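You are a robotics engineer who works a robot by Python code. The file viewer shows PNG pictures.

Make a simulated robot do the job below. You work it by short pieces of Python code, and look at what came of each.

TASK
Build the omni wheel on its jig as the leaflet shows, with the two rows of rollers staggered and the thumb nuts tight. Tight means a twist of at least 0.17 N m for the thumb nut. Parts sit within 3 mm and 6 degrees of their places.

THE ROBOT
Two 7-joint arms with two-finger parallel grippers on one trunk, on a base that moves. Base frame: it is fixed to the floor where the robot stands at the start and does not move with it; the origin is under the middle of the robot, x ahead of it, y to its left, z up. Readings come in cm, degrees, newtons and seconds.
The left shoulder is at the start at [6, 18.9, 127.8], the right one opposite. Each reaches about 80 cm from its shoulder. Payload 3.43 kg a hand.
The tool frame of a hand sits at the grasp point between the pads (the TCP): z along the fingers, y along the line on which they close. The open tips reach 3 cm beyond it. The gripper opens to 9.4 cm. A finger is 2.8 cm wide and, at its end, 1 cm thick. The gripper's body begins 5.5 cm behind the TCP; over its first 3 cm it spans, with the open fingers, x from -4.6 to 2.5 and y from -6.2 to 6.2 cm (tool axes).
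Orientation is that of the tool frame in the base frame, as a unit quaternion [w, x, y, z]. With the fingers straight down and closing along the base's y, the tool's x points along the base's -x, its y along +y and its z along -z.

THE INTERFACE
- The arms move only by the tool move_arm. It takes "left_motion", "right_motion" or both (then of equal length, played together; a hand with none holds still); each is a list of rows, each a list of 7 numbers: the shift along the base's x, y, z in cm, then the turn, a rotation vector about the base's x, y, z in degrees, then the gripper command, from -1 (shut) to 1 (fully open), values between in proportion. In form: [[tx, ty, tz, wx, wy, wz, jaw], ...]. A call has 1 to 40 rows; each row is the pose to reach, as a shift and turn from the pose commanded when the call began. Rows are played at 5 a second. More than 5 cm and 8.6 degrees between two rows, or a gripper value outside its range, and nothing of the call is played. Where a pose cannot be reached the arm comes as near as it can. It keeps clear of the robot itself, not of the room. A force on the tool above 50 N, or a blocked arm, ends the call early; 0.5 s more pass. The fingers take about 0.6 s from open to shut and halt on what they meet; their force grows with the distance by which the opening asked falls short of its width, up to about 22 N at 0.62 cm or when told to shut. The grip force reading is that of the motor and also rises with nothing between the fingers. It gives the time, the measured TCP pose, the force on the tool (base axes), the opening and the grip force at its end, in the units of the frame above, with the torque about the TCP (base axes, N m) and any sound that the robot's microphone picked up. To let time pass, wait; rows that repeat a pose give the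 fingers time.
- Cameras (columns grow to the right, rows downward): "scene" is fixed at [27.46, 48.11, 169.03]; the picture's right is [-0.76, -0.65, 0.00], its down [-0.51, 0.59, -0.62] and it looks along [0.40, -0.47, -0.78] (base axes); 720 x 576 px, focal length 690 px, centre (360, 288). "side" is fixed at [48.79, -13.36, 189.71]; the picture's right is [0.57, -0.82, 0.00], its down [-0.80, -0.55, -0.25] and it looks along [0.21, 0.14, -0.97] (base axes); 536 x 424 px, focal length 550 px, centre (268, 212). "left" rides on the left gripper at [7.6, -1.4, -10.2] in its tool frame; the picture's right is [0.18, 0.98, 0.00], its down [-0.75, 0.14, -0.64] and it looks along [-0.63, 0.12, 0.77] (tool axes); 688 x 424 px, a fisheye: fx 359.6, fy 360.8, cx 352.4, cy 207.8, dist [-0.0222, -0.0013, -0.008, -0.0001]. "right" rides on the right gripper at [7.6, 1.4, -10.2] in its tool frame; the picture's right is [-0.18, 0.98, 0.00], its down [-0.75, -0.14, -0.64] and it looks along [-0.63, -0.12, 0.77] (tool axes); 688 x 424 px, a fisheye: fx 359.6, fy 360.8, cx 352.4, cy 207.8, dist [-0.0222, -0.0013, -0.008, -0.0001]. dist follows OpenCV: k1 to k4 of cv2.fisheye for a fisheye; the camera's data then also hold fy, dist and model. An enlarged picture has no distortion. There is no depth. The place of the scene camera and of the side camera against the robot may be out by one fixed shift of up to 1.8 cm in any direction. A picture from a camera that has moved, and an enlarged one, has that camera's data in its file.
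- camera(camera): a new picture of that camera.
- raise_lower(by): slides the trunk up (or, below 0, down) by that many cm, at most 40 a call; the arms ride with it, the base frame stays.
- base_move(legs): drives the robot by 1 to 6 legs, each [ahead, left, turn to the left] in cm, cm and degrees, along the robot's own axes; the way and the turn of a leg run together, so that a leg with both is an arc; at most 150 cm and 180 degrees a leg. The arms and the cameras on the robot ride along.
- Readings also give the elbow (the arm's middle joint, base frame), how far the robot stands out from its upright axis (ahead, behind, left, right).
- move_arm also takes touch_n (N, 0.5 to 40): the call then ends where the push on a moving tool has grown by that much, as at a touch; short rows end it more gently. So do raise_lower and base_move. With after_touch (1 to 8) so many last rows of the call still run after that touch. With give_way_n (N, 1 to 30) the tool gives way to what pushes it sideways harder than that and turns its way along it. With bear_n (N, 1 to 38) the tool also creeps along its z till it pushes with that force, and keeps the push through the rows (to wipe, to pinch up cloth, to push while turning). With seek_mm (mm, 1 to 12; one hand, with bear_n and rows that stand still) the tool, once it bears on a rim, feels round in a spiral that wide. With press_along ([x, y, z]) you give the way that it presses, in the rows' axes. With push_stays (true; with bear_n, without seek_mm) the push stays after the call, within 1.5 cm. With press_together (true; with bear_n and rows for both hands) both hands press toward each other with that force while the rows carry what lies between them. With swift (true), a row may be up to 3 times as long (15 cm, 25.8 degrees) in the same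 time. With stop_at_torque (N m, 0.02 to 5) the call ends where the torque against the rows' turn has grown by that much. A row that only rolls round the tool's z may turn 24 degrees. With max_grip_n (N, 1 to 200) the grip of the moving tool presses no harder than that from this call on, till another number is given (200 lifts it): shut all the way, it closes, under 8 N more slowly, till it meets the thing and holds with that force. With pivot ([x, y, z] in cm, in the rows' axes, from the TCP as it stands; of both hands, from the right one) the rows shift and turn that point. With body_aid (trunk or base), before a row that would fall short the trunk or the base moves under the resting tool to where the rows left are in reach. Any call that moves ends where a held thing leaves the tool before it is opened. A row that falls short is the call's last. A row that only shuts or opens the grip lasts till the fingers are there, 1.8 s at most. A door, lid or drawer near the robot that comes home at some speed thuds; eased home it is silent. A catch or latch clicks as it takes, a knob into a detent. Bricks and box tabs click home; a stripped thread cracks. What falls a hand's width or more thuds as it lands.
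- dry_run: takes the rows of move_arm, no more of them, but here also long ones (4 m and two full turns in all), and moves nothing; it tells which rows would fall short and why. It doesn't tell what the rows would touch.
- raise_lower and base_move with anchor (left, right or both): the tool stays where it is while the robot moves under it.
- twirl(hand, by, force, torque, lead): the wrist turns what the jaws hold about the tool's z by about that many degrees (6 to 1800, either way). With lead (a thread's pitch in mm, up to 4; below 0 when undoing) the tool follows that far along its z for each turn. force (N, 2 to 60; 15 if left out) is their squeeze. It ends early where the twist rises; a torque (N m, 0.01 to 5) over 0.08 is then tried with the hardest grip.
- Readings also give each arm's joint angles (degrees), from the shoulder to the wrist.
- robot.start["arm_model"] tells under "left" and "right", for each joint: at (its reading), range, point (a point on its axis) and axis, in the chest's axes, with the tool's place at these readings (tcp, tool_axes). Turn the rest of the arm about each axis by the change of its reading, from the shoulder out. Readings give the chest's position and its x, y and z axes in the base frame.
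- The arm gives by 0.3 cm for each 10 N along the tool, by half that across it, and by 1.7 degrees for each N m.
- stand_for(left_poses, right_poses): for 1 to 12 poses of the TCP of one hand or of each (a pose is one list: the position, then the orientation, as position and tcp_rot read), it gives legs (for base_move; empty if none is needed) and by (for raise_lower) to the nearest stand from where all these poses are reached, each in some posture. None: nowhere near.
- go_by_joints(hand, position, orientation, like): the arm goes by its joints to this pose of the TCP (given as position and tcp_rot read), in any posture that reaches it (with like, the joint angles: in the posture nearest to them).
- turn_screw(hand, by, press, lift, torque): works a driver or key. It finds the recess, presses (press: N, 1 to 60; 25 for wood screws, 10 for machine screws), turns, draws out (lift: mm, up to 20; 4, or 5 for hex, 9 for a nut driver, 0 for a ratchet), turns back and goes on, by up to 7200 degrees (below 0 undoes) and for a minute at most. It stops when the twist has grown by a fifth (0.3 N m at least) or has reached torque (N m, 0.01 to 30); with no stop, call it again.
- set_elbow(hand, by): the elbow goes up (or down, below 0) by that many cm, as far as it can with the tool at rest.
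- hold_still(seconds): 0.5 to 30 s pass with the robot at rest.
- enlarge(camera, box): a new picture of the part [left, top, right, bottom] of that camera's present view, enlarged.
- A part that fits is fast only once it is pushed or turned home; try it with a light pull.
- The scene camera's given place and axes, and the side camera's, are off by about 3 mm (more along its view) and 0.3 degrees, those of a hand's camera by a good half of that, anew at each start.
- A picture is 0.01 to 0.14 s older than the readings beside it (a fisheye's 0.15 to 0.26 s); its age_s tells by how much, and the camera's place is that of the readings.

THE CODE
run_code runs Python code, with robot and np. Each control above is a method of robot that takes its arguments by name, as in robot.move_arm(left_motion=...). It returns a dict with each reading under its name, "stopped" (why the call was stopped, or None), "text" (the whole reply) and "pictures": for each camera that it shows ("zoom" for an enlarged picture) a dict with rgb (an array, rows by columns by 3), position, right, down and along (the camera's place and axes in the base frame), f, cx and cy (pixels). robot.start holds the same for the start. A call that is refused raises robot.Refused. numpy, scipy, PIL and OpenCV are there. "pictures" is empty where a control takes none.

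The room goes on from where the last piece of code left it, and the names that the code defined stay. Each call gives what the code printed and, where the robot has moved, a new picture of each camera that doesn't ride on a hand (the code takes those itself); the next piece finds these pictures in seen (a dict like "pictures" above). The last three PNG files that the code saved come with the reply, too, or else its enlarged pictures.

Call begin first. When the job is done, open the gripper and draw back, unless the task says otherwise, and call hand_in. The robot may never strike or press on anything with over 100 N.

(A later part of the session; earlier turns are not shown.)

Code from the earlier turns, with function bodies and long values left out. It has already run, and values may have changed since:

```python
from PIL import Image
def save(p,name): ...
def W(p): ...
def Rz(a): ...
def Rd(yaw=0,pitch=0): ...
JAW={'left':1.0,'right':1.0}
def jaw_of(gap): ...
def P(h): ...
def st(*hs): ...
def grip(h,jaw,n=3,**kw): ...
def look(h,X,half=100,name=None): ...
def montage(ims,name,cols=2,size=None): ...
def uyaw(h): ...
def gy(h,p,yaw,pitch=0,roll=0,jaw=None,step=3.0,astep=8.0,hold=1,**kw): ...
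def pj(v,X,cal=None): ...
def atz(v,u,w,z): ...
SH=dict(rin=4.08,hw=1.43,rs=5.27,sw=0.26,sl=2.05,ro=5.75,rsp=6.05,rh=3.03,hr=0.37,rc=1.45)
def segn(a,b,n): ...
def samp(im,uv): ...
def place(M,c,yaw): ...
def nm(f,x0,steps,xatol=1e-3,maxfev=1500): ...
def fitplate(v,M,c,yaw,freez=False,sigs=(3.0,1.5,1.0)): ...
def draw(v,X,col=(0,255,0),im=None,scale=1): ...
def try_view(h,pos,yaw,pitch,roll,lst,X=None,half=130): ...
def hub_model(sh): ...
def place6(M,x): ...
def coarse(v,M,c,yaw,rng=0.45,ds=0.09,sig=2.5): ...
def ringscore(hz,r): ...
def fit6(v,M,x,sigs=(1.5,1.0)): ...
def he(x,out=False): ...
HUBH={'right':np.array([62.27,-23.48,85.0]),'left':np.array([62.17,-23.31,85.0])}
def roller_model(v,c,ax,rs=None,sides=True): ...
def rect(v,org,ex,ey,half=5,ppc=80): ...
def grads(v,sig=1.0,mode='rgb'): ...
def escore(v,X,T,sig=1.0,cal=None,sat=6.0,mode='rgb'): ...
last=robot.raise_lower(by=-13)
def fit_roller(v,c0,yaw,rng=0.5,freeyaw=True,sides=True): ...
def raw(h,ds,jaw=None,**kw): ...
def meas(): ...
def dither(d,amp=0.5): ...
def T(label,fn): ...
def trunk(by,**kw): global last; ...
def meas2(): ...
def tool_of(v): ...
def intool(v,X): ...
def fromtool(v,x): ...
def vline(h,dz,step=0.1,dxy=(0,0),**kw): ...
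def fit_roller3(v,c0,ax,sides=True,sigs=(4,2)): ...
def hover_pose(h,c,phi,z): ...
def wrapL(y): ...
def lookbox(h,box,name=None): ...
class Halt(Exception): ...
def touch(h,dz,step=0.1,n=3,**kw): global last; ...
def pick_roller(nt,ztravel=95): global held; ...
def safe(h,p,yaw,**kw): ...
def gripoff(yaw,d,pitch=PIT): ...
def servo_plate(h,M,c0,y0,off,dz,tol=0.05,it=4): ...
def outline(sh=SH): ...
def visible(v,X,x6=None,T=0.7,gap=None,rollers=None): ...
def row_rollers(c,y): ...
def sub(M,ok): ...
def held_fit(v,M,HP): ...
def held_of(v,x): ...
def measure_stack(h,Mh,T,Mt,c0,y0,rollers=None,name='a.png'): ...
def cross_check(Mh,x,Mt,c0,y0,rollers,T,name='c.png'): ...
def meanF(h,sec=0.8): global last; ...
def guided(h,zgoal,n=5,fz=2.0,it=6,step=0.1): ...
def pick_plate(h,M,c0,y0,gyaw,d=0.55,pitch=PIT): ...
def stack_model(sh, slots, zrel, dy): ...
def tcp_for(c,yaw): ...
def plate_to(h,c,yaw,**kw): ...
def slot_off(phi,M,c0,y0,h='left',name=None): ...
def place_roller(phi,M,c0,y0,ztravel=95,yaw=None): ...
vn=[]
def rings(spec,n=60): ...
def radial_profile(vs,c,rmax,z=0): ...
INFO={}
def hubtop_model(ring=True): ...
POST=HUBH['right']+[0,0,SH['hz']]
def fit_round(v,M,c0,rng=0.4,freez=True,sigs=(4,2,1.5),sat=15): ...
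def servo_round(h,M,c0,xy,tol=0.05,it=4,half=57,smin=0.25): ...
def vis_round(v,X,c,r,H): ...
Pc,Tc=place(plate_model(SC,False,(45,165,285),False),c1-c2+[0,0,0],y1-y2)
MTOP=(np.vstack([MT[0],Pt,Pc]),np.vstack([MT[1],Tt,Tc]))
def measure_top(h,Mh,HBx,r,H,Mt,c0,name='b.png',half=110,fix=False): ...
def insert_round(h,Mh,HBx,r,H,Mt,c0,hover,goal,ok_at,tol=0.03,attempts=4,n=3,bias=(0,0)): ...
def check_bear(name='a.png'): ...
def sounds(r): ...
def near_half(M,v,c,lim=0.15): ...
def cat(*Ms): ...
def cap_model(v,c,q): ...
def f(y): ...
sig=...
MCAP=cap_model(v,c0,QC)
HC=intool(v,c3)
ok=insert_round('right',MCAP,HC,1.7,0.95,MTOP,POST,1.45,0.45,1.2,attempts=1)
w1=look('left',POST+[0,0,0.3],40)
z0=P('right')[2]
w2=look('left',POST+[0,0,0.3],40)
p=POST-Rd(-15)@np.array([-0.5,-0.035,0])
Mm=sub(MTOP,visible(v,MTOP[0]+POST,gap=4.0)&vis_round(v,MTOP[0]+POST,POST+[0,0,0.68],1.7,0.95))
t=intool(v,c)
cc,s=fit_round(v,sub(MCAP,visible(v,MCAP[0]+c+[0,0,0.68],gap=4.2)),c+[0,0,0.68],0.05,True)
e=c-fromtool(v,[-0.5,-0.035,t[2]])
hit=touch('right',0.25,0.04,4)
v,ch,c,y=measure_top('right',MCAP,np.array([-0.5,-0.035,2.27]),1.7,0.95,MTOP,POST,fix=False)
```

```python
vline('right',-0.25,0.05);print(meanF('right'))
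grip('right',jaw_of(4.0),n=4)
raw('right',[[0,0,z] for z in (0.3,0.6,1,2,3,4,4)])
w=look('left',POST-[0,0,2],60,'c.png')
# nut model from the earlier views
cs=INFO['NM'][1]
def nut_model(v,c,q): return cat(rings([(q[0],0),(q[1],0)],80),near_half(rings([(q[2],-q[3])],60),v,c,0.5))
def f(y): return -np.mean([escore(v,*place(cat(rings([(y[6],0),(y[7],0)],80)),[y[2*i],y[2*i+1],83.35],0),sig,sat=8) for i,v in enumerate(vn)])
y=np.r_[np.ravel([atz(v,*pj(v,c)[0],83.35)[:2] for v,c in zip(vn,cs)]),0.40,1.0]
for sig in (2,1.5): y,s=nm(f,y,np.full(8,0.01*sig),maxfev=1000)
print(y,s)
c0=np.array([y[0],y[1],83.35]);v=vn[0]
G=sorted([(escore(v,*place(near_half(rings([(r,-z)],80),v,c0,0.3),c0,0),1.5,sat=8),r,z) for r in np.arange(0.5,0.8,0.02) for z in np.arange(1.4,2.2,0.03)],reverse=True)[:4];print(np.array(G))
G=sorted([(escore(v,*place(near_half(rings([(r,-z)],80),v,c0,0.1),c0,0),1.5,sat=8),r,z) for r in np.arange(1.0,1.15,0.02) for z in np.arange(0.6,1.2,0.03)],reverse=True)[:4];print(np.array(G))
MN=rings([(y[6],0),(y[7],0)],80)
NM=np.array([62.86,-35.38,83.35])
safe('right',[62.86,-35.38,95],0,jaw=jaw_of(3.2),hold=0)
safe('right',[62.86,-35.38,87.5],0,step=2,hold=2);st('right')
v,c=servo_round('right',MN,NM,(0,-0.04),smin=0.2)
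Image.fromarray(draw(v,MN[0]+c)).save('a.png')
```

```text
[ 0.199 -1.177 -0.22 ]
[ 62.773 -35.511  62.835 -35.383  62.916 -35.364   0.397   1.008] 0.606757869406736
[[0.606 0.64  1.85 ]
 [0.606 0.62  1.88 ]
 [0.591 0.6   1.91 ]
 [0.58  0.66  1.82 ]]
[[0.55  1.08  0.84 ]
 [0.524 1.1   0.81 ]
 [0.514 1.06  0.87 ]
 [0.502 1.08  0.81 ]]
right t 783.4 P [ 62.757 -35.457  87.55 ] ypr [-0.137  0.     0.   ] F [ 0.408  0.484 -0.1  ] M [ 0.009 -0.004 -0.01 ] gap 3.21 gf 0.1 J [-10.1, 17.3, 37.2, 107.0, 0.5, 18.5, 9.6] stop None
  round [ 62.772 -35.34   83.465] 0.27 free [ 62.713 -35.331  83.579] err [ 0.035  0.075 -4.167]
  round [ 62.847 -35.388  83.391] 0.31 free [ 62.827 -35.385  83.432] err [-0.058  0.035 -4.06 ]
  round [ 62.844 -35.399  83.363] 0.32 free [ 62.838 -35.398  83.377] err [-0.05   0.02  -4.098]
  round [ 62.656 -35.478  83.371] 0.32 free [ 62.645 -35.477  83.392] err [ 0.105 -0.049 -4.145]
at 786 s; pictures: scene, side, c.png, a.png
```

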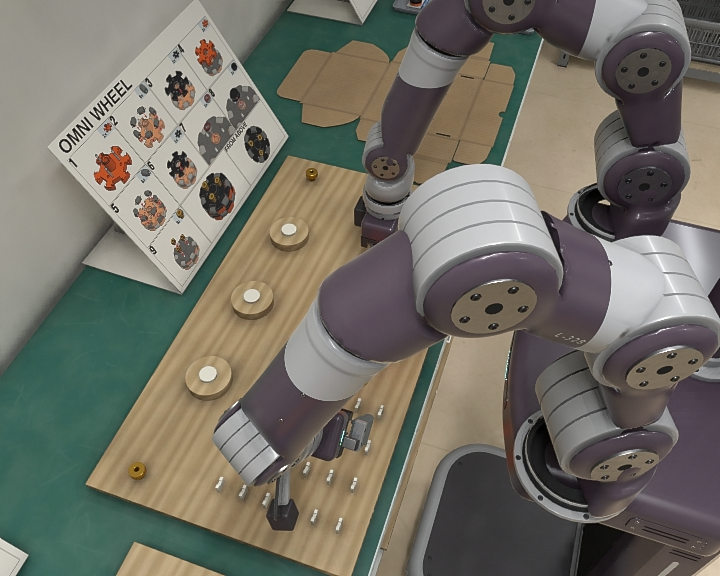

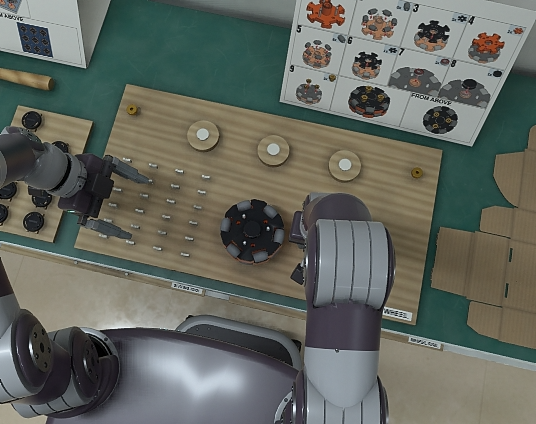

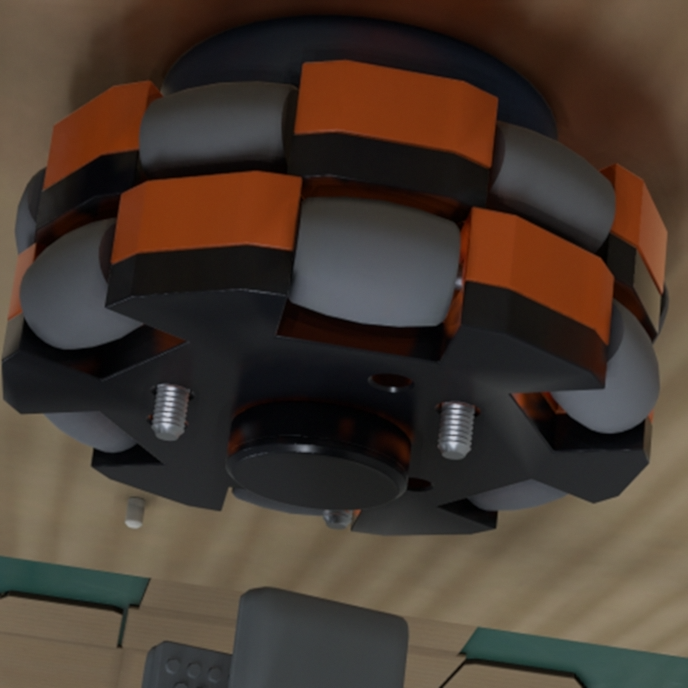

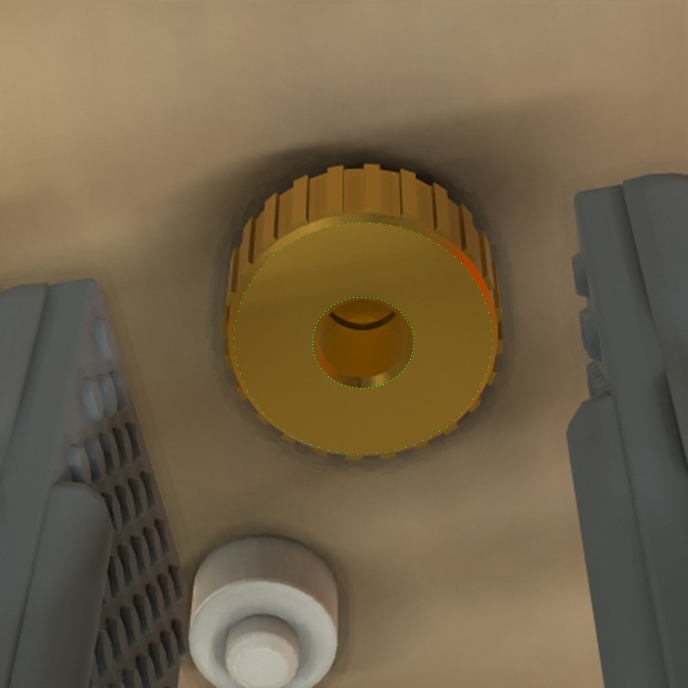

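```python
YB={'right':-0.04,'left':0.0}
def pick_nut(h,c0,yaw,approach=True):
    c0=np.array(c0,float)
    if approach:
        safe(h,[c0[0],c0[1],94],yaw,jaw=jaw_of(3.2),hold=0)
        safe(h,[c0[0],c0[1],87.3],yaw,step=2,hold=2)
        v,c=servo_round(h,MN,c0,(0,YB[h]),tol=0.1,smin=0.2);c0[:2]=c[:2]
    v=look(h,c0,57);c,s=fit_round(v,MN,c0,0.3,True)
    if abs(c[2]-c0[2])>0.3: c,s=fit_round(v,MN,c0,0.3,False)
    t=intool(v,c)
    if touch(h,-(t[2]-2.4),0.15,3): raise Halt('touched')
    for i in range(6):
        v=look(h,c0,57);cz=fromtool(v,[0,YB[h],2.4]);Mm=sub(MN,visible(v,MN[0]+cz,gap=3.4))
        c,s=fit_round(v,Mm,cz,0.25,True);t=intool(v,c);e=c-cz;print('  nut in tool',t,round(s,2))
        if abs(t[0])<0.035 and abs(t[1]-YB[h])<0.06 and abs(t[2]-2.4)<0.1: break
        raw(h,[[0.75*e[0],0.75*e[1],0.75*e[2] if abs(e[2])>0.08 else 0]]*3)
    grip(h,-1,n=4,max_grip_n=15);st(h)
    vline(h,2,0.4)
    v=look(h,P(h)-[0,0,2.4],57);cz=fromtool(v,[0,YB[h],2.4]);Mm=sub(MN,visible(v,MN[0]+cz,gap=2.5))
    c,s=fit_round(v,Mm,cz,0.15,True);HN=intool(v,c);print('held nut',HN,s)
    Image.fromarray(draw(v,Mm[0]+c)).save('a.png')
    safe(h,[P(h)[0],P(h)[1],96],yaw,hold=0)
    return HN
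HN=pick_nut('right',[62.8,-35.4,83.4],0,approach=False)
```

```text
nut in tool [ 0.009 -0.038  2.456] 0.36
right t 790.6 P [ 62.794 -35.203  85.79 ] ypr [-0.137  0.086 -0.45 ] F [ 0.686  0.373 -1.   ] M [ 0.043 -0.028 -0.04 ] gap 2.09 gf 14.6 J [-10.6, 19.9, 38.3, 105.5, -1.3, 16.4, 11.9] stop None
held nut [ 0.068 -0.051  2.45 ] 0.39091471296275937
at 793 s; pictures: scene, side, a.png
```

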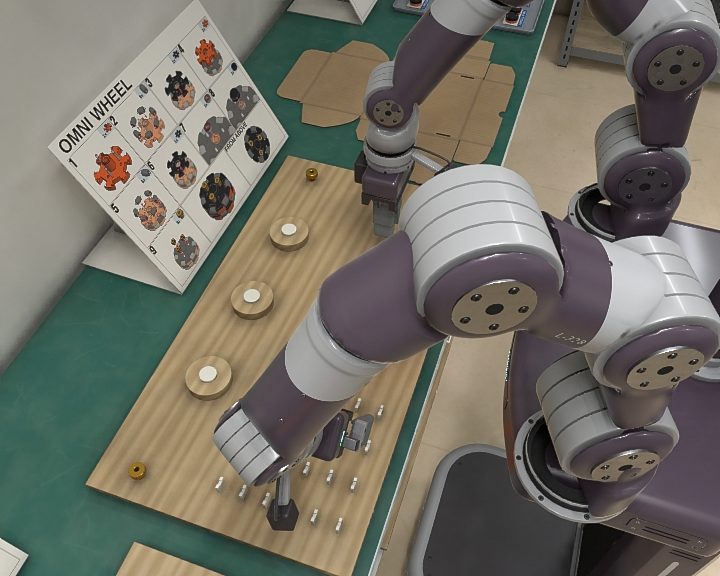

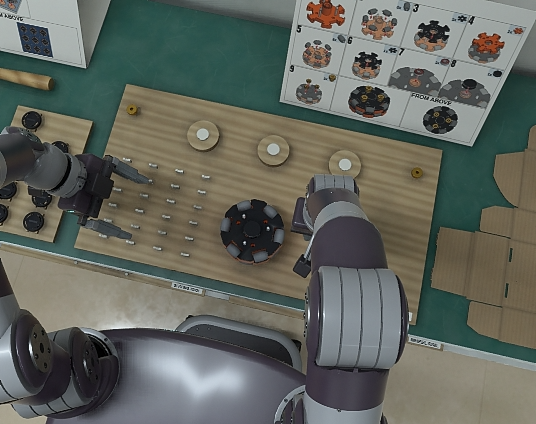

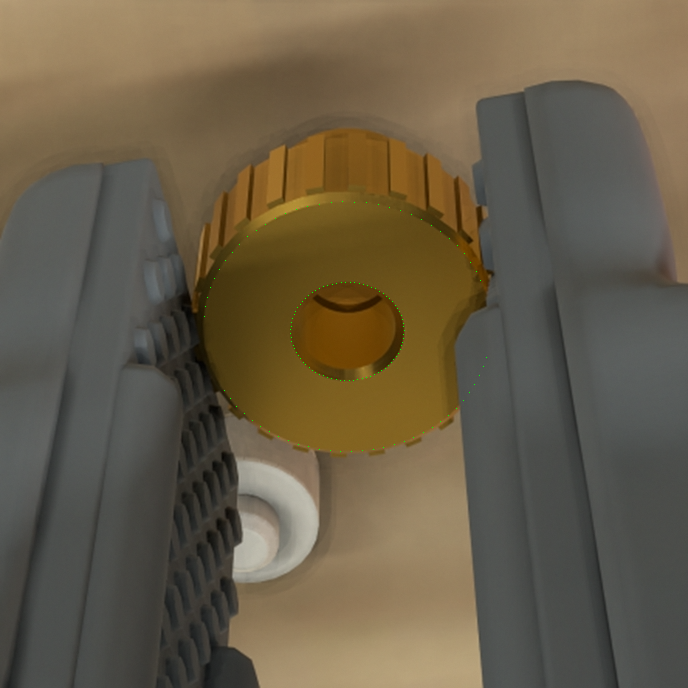

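```python
DONE=[]
def stud_pos(c,y,a): return c+Rz(y+a)@np.array([3.0,0,SH['sz']-SH['hz']])
MT2=cat(hubtop_model(False),(Pc,Tc))
def measure_nut(h,HN,ang,name='b.png'):
    c0=HUBH[h]+[0,0,SH['hz']]
    v=lookbox(h,[190,0,500,215] if h=='left' else [203,0,513,215]);gap=last[h+'_finger_gap']
    ch=fromtool(v,HN)
    X=MT2[0]+c0;ok=visible(v,X,gap=gap)&vis_round(v,X,ch,1.1,0.9)&vis_round(v,X,ch-[0,0,0.9],0.65,1.0)&vis_round(v,X,c0+[0,0,0.66],1.72,1.0)
    for a in DONE:
        s_=stud_pos(c0,0,a);ok&=vis_round(v,X,s_+[0,0,0.95],1.12,1.0)&vis_round(v,X,s_+[0,0,0.1],0.68,1.1)
    Mm=sub(MT2,ok);c,y,s2=fitplate(v,Mm,coarse(v,Mm,c0,0,0.27),0,True)
    sp=stud_pos(c,y,ang)
    im=draw(v,MN[0]+ch,(255,255,0),scale=2);im=draw(v,place(Mm,c,y)[0],(0,255,0),im,2)
    if name: Image.fromarray(im).save(name)
    print('  wheel',c,round(y,2),round(s2,2),'| stud - nut top',sp-ch)
    return v,ch,sp
ang=-75;yaw=-75
p=stud_pos(POST,0,ang)-Rd(yaw)@HN
safe('right',p+[0,0,4.5],yaw,hold=0)
safe('right',p+[0,0,2.5],yaw,step=1,hold=2);st('right')
v,ch,sp=measure_nut('right',HN,ang)
w=look('left',stud_pos(POST,0,ang)+[0,0,1],35,'c.png')
```

```text
right t 796.5 P [ 63.182 -26.467  93.57 ] ypr [-74.932   0.154   0.307] F [-0.687  0.166 -0.2  ] M [ 0.03  0.02 -0.01] gap 2.09 gf 14.8 J [-24.7, 13.7, 30.3, 104.6, 0.2, 30.8, 99.5] stop None
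  wheel [ 62.255 -23.523  88.326] -0.09 0.64 | stud - nut top [ 0.017  0.134 -2.397]
at 797 s; pictures: scene, side, b.png, c.png
```

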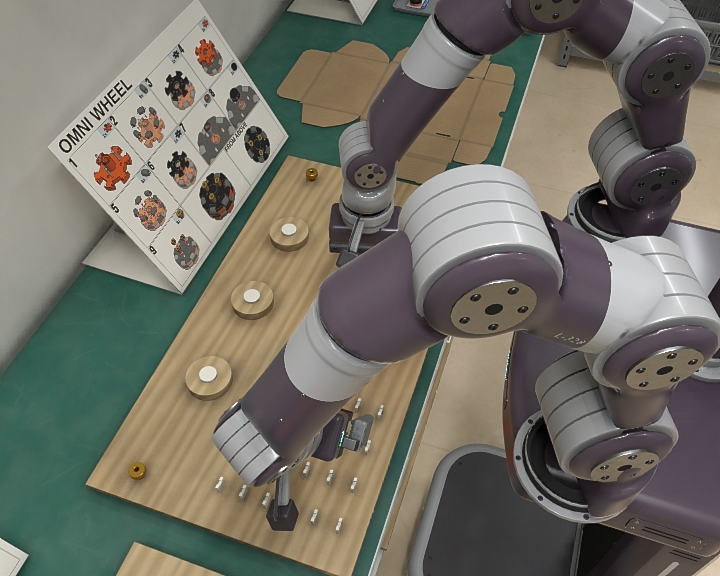

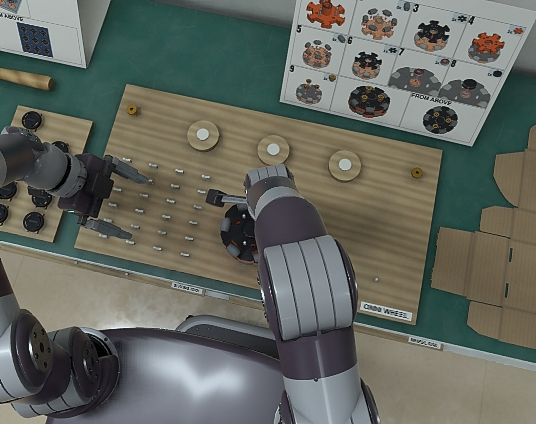

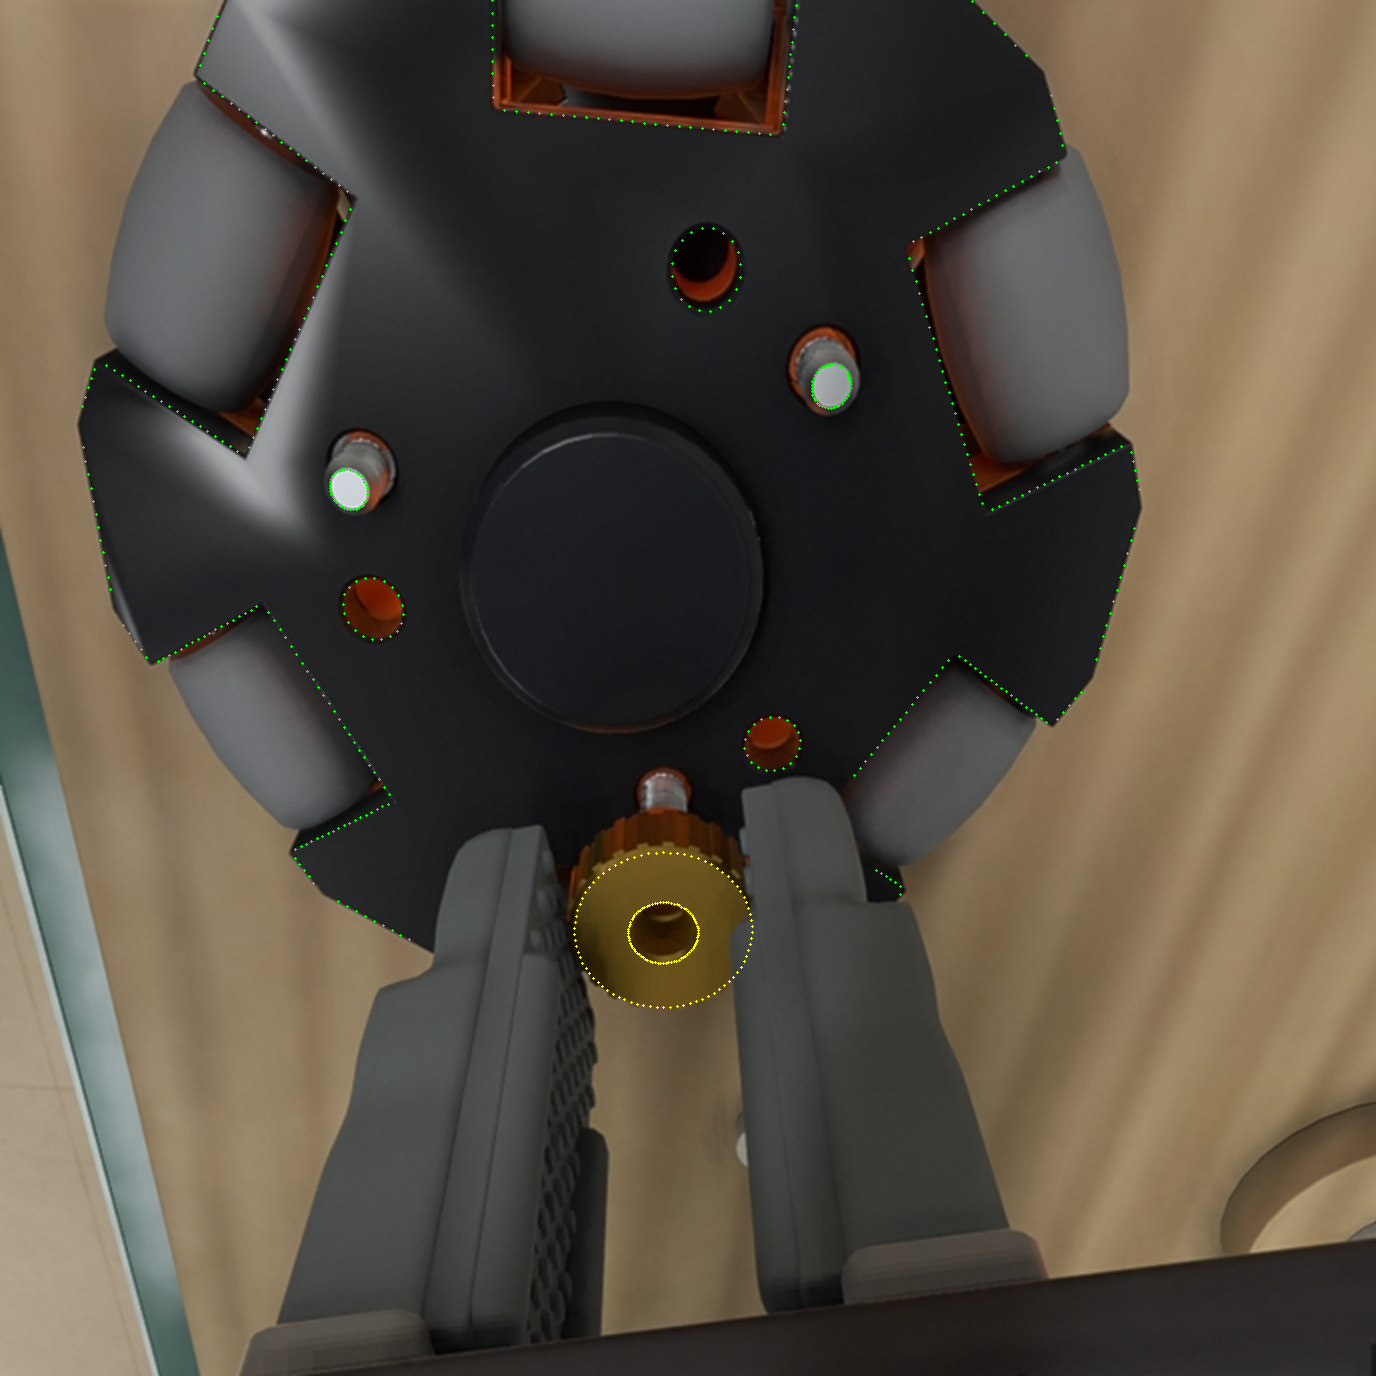

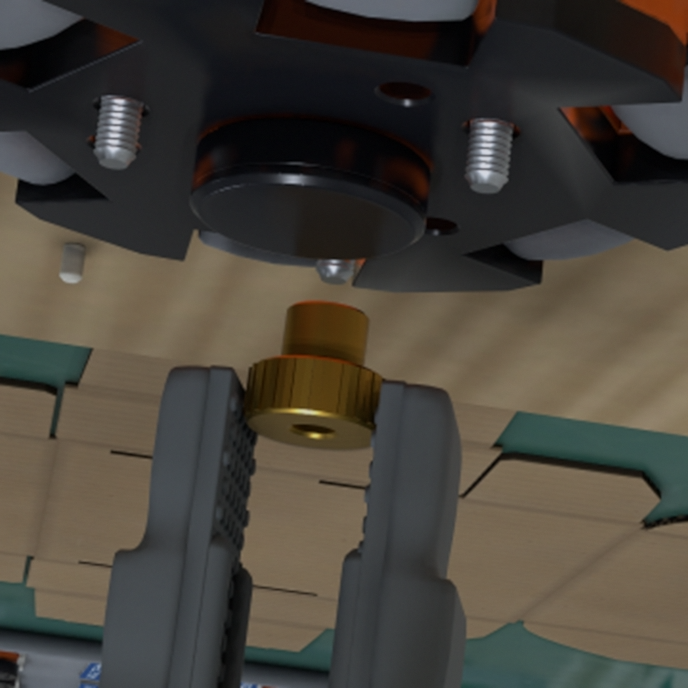

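```python
def seat_nut(h,HN,ang):
    for i in range(6):
        v,ch,sp=measure_nut(h,HN,ang,name=None);e=sp-ch
        if np.linalg.norm(e[:2])<0.04 and abs(e[2]+2.15)<0.12: break
        g=1.0 if np.linalg.norm(e[:2])>0.08 else 0.7
        raw(h,[[g*e[0],g*e[1],e[2]+2.15 if abs(e[2]+2.15)>0.08 else 0]]*3)
    hit=touch(h,-1.2,0.05,3);print('hit',hit,sounds(last),'F',meanF(h));st(h)
    v,ch,sp=measure_nut(h,HN,ang)
    return (ch-sp)[2]
hgt=seat_nut('right',HN,ang);print(hgt)
w=look('left',stud_pos(POST,0,ang)+[0,0,0.5],35,'c.png')
```

```text
wheel [ 62.255 -23.523  88.327] -0.08 0.64 | stud - nut top [ 0.017  0.134 -2.397]
  wheel [ 62.202 -23.515  88.226] -0.09 0.65 | stud - nut top [-0.063 -0.043 -2.218]
  wheel [ 62.144 -23.374  88.238] -0.19 0.65 | stud - nut top [ 0.029 -0.037 -2.203]
  wheel [ 62.253 -23.556  88.218] -0.21 0.65 | stud - nut top [ 0.016  0.036 -2.205]
hit True [] F [ 0.21  -1.095 -0.53 ]
right t 804.0 P [ 63.077 -26.242  92.59 ] ypr [-75.086   0.155   0.307] F [ 0.838 -1.41  -0.3  ] M [-0.03   0.033  0.01 ] gap 2.09 gf 15.1 J [-24.9, 15.1, 31.1, 104.1, 0.2, 29.3, 99.7] stop None
  wheel [ 62.197 -23.512  88.335] -0.05 0.65 | stud - nut top [-0.009 -0.003 -1.36 ]
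1.3603765105747527
at 804 s; pictures: scene, side, b.png, c.png
```

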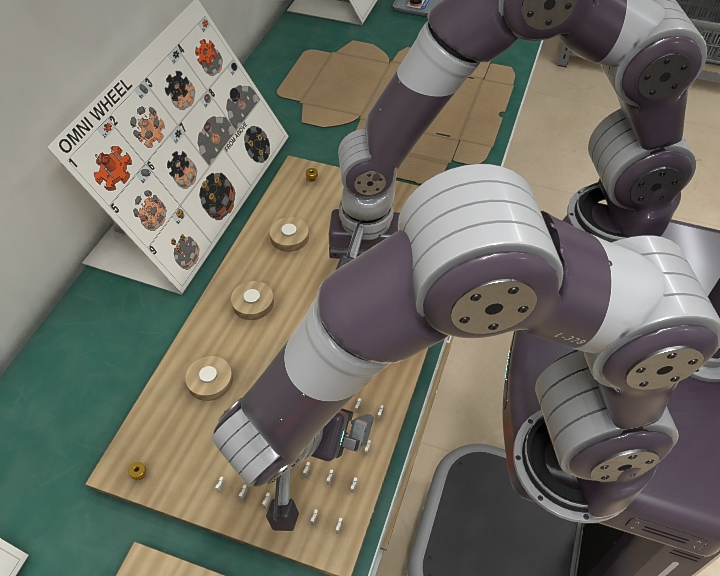

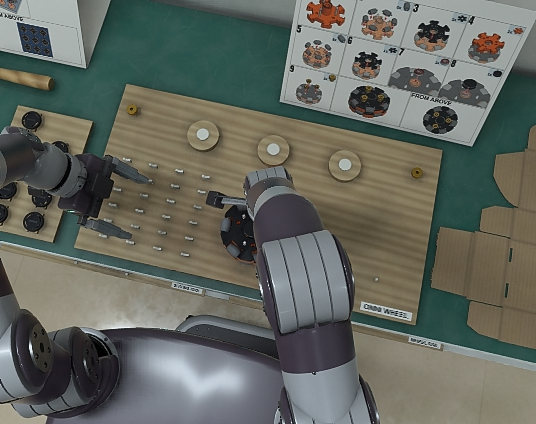

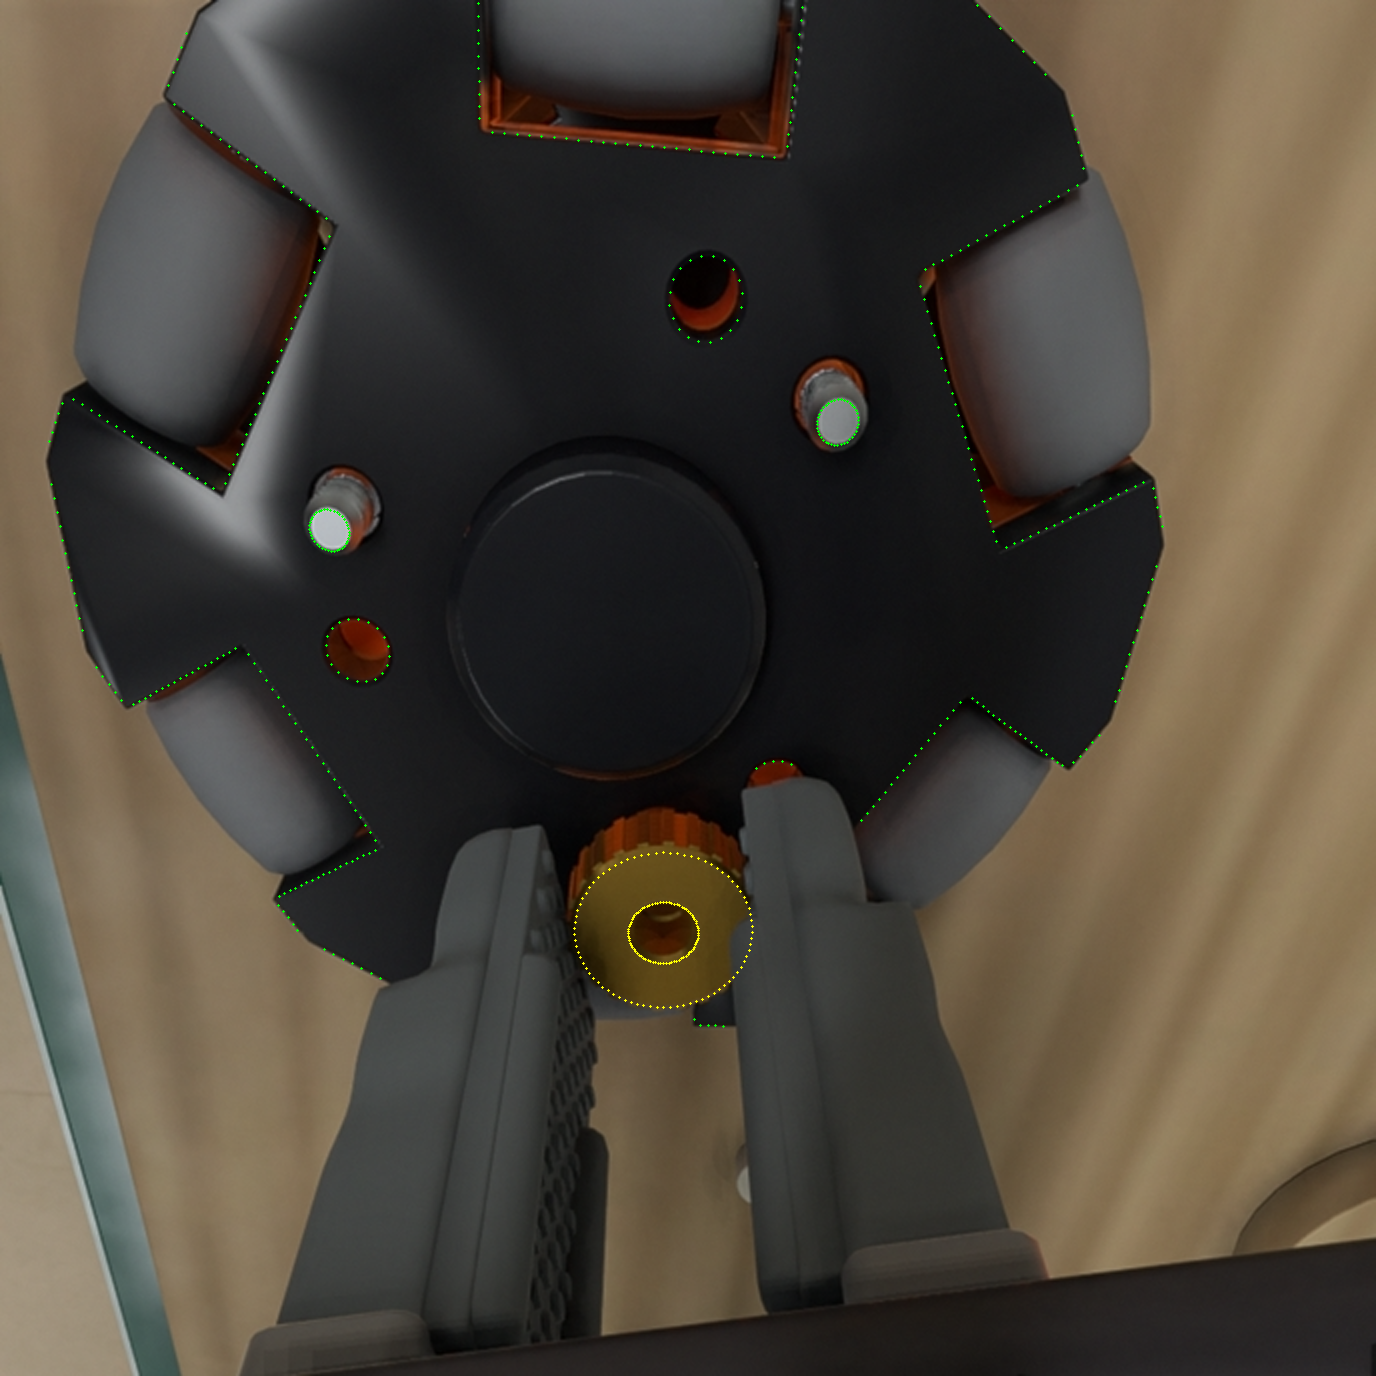

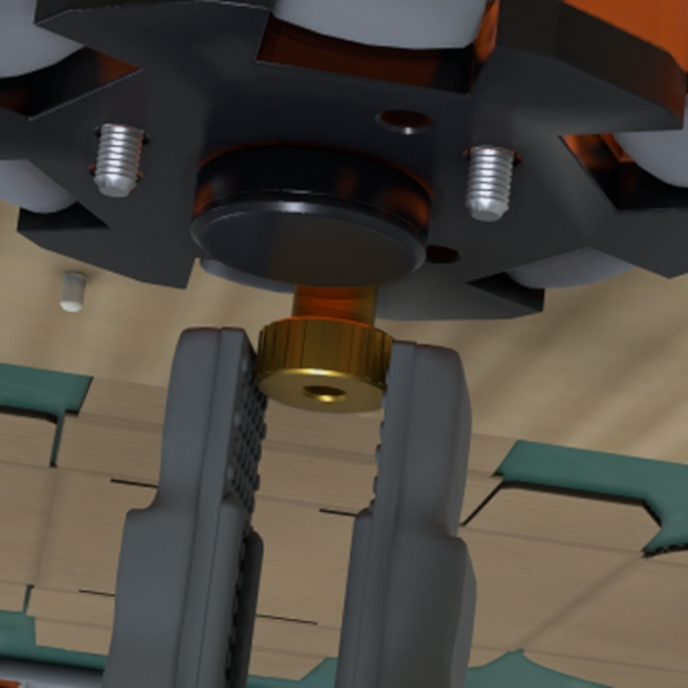

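```python
grip('right',-1,n=1,max_grip_n=200)
last=robot.twirl(hand='right',by=360,force=15,torque=0.22,lead=1.0);print(last['text'][:900]);JAW['right']=jaw_of(last['right_finger_gap'])
st('right')
w=look('left',stud_pos(POST,0,ang)+[0,0,0.5],35,'c.png')
v=look('right',P('right')-[0,0,2.4],57);cz=fromtool(v,HN);c,s=fit_round(v,sub(MN,visible(v,MN[0]+cz,gap=last['right_finger_gap']+0.3)),cz,0.15,True);print(intool(v,c),s);save(v,'a.png')
```

```text
time: 827.1
left_position: [56.06, 21.29, 97.01]
left_tcp_rot: [0.248, 0.536, 0.788, -0.171]
left_contact_force: [-0.4, -0.1, 0.2]
left_mean force: [0.03, 0.02, 0.12]
left_moment: [0.0, 0.0, -0.01]
left_finger_gap: 9.39
left_grasp_force: 0.1
left_joint angles: [26.5, 6.4, 38.0, 106.4, 39.4, 53.9, -147.1]
left_elbow: [40.68, 20.12, 136.04]
right_position: [68.3, -1.05, 92.48]
right_tcp_rot: [0.001, 0.452, 0.892, 0.005]
right_contact_force: [0.5, 1.5, 0.2]
right_mean force: [-0.13, 0.03, -0.29]
right_moment: [0.01, 0.03, 0.02]
right_finger_gap: 3.29
right_grasp_force: 0.0
right_joint angles: [-25.1, 14.6, 32.0, 103.7, 0.1, 29.0, 100.3]
right_elbow: [56.57, -13.16, 134.82]
trunk travel left (down, up): [-68.3, 30.7]
robot x, y, heading: [31.9, -11.21, 21.7]
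stands out: [42.6, 25.2, 39.1, 27.5]
chest position: [32.13, -10.87, 110.95]
chest axes: [[0.93, 0.3675, -0.0011], [-0.3675, 0.93, -0.0
right t 827.1 P [ 63.072 -26.229  92.48 ] ypr [-75.444   0.157   0.563] F [1.019 1.209 0.2  ] M [0.02  0.024 0.02 ] gap 3.29 gf 0.0 J [-25.1, 14.6, 32.0, 103.7, 0.1, 29.0, 100.3] stop None
[-0.073 -0.064  2.505] 0.42659315605517145
at 827 s; pictures: scene, side, c.png, a.png
```

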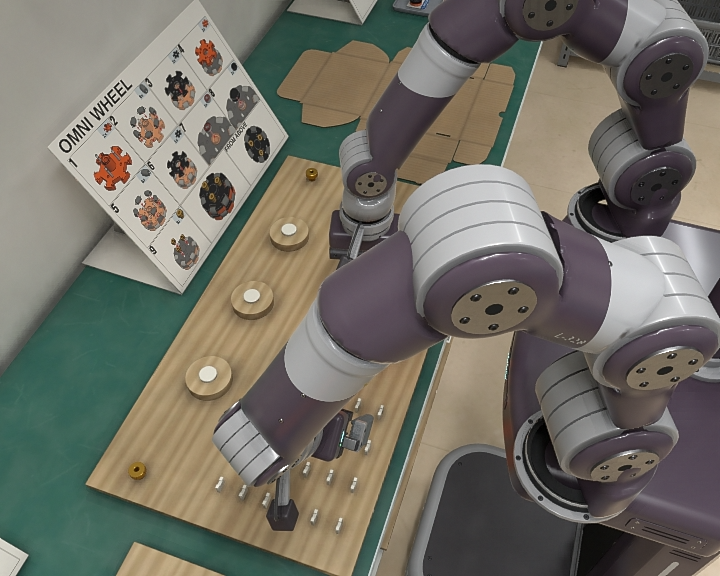

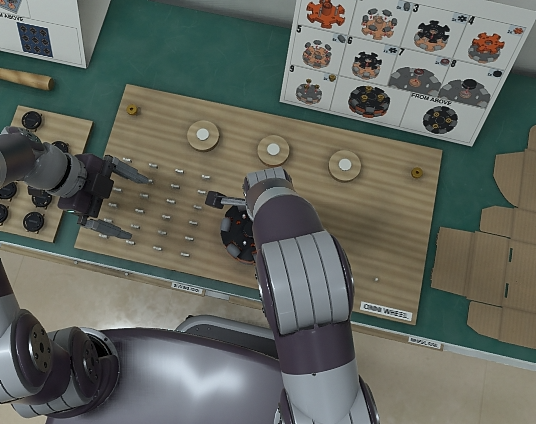

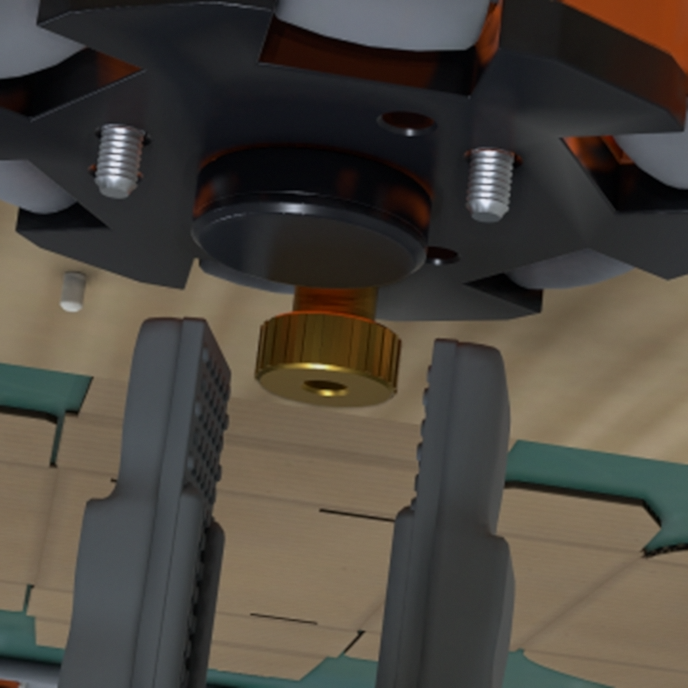

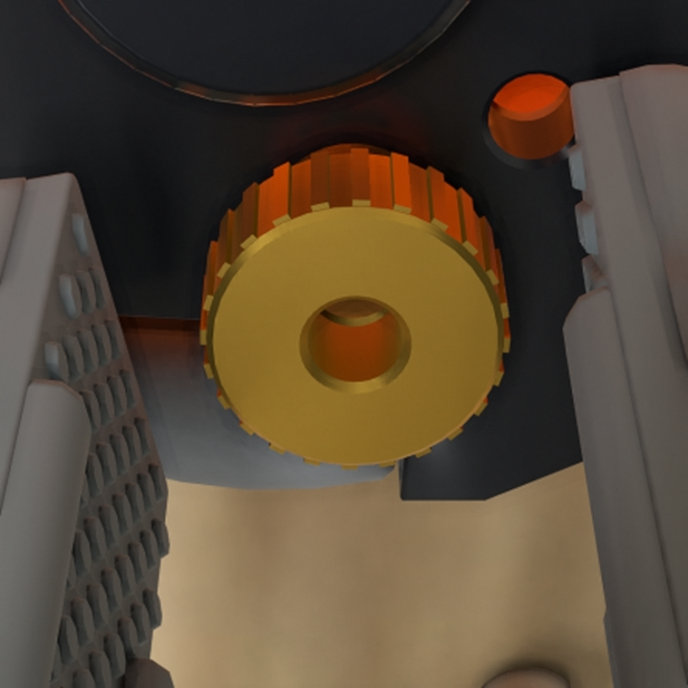

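```python
def tail(r):
    return ' | '.join(l for l in r['text'].split('\n') if not l.startswith(('left_','right_','trunk','robot x','stands','chest','time')))
print(tail(last))
def centre_on_nut(h,zt=2.4,tol=0.04):
    for i in range(4):
        v=look(h,P(h)-[0,0,2.4],57);cz=fromtool(v,[0,YB[h],zt])
        c,s=fit_round(v,sub(MN,visible(v,MN[0]+cz,gap=last[h+'_finger_gap']+0.3)),cz,0.25,True);e=c-cz;print('  nut in tool',intool(v,c),round(s,2),'top z',c[2])
        if s<0.2: save(v,'a.png');raise Halt('poor nut fit')
        if np.linalg.norm(e[:2])<tol: break
        raw(h,[[0.75*e[0],0.75*e[1],0]]*3)
    return v,c
def twirl(h,by,torque,lead=1.0,force=15):
    global last
    last=robot.twirl(hand=h,by=by,force=force,torque=torque,lead=lead);JAW[h]=jaw_of(last[h+'_finger_gap']);print(tail(last));st(h)
centre_on_nut('right')
twirl('right',1440,0.22)
w=look('left',stud_pos(POST,0,ang)+[0,0,0.5],35,'c.png')
v,c=centre_on_nut('right',tol=9);save(v,'a.png')
```

```text
fingers rolled: 360.0 | strokes: 3
  nut in tool [-0.073 -0.064  2.504] 0.43 top z 89.99730693141966
  nut in tool [ 0.002 -0.074  2.517] 0.42 top z 90.08224546361113
fingers rolled: 1130.0 | strokes: 7
right t 889.1 P [ 62.914 -26.22   92.25 ] ypr [-125.67    -0.282    0.361] F [-0.186  0.074  0.   ] M [0.035 0.007 0.01 ] gap 3.41 gf 0.0 J [-25.4, 14.4, 33.2, 102.4, -0.7, 30.1, 151.5] stop None
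  nut in tool [-0.036 -0.035  2.651] 0.69 top z 89.72477105914201
at 889 s; pictures: scene, side, c.png, a.png
```

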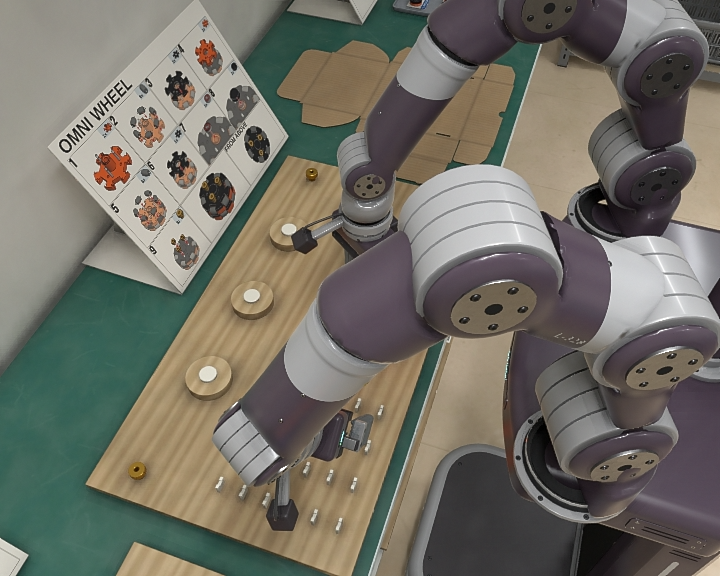

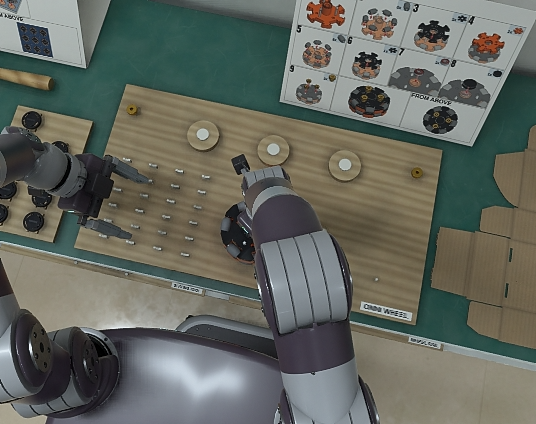

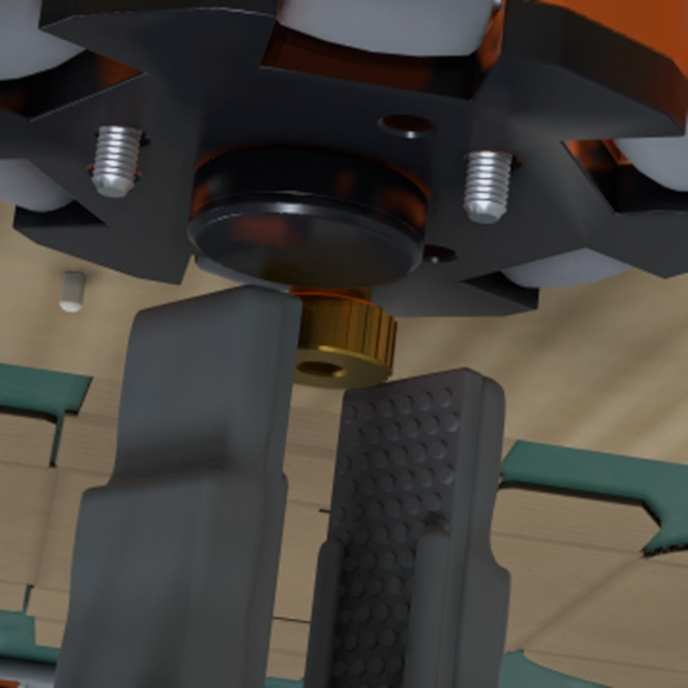

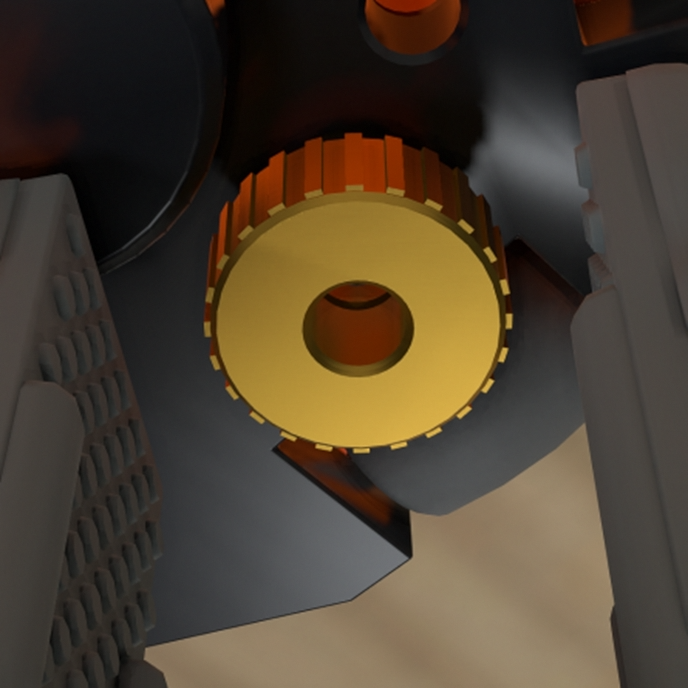

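```python
print([ (k,last[k]) for k in last if not k.startswith('left_') and k not in('text','pictures')])
def meanM(h,n=6):
    global last
    Ms=[]
    for i in range(n):
        last=robot.hold_still(seconds=0.5);Ms.append(W(last[h+'_moment']))
    return np.mean(Ms,0)
def torque_test(h,goal=0.23,maxdeg=40,step=1.0):
    grip(h,-1,n=4,max_grip_n=200);M0=meanM(h,4);print('  gripped',last[h+'_finger_gap'],last[h+'_grasp_force'],'M0',M0,'F',W(last[h+'_mean force']));y0=uyaw(h)
    n=int(maxdeg/step)
    raw(h,[[0,0,0,0,0,-step*k] for k in range(1,n+1)],stop_at_torque=goal)
    print('  ',tail(last));M1=meanM(h,6);print('  turned',uyaw(h)-y0,'M',M1,'F',W(last[h+'_mean force']))
    return M1
p=P('right');gy('right',p+[0,0,-0.2],-60,hold=2)
centre_on_nut('right',2.45)
M1=torque_test('right')
```

```text
[('stopped', None), ('time', 889.1), ('right_position', [68.15, -1.1, 92.25]), ('right_tcp_rot', [0.004, 0.788, 0.616, 0.0]), ('right_contact_force', [-0.2, 0.0, 0.0]), ('right_mean force', [0.15, -0.07, -0.19]), ('right_moment', [0.03, 0.02, 0.01]), ('right_finger_gap', 3.41), ('right_grasp_force', 0.0), ('right_joint angles', [-25.4, 14.4, 33.2, 102.4, -0.7, 30.1, 151.5]), ('right_elbow', [56.92, -13.24, 134.65]), ('trunk travel left (down, up)', [-68.3, 30.7]), ('robot x, y, heading', [31.89, -11.21, 21.7]), ('stands out', [45.6, 25.2, 39.1, 27.5]), ('chest position', [32.14, -10.86, 110.95]), ('chest axes', [[0.93, 0.3675, -0.0012], [-0.3675, 0.93, -0.0008], [0.0009, 0.0011, 1.0]]), ('fingers rolled', 1130.0), ('strokes', 7)]
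  nut in tool [ 0.031 -0.002  2.266] 0.44 top z 89.83095920659107
  nut in tool [ 0.08  -0.002  2.295] 0.44 top z 89.82315428622151
  nut in tool [-0.083 -0.045  2.336] 0.42 top z 89.80842191908471
  nut in tool [ 0.006 -0.044  2.249] 0.44 top z 89.77515462095751
  gripped 2.1 22.0 M0 [-0.018 -0.012  0.015] F [-0.46  -1.238  0.09 ]
   right joints allow a turn about the tool's z of: [40.0, -290.0]
  turned -39.574999776619926 M [-0.022 -0.056  0.05 ] F [-0.713 -1.008  0.   ]
at 911 s; pictures: scene, side, 1153_zoom.png, 1155_zoom.png, 1157_zoom.png
```

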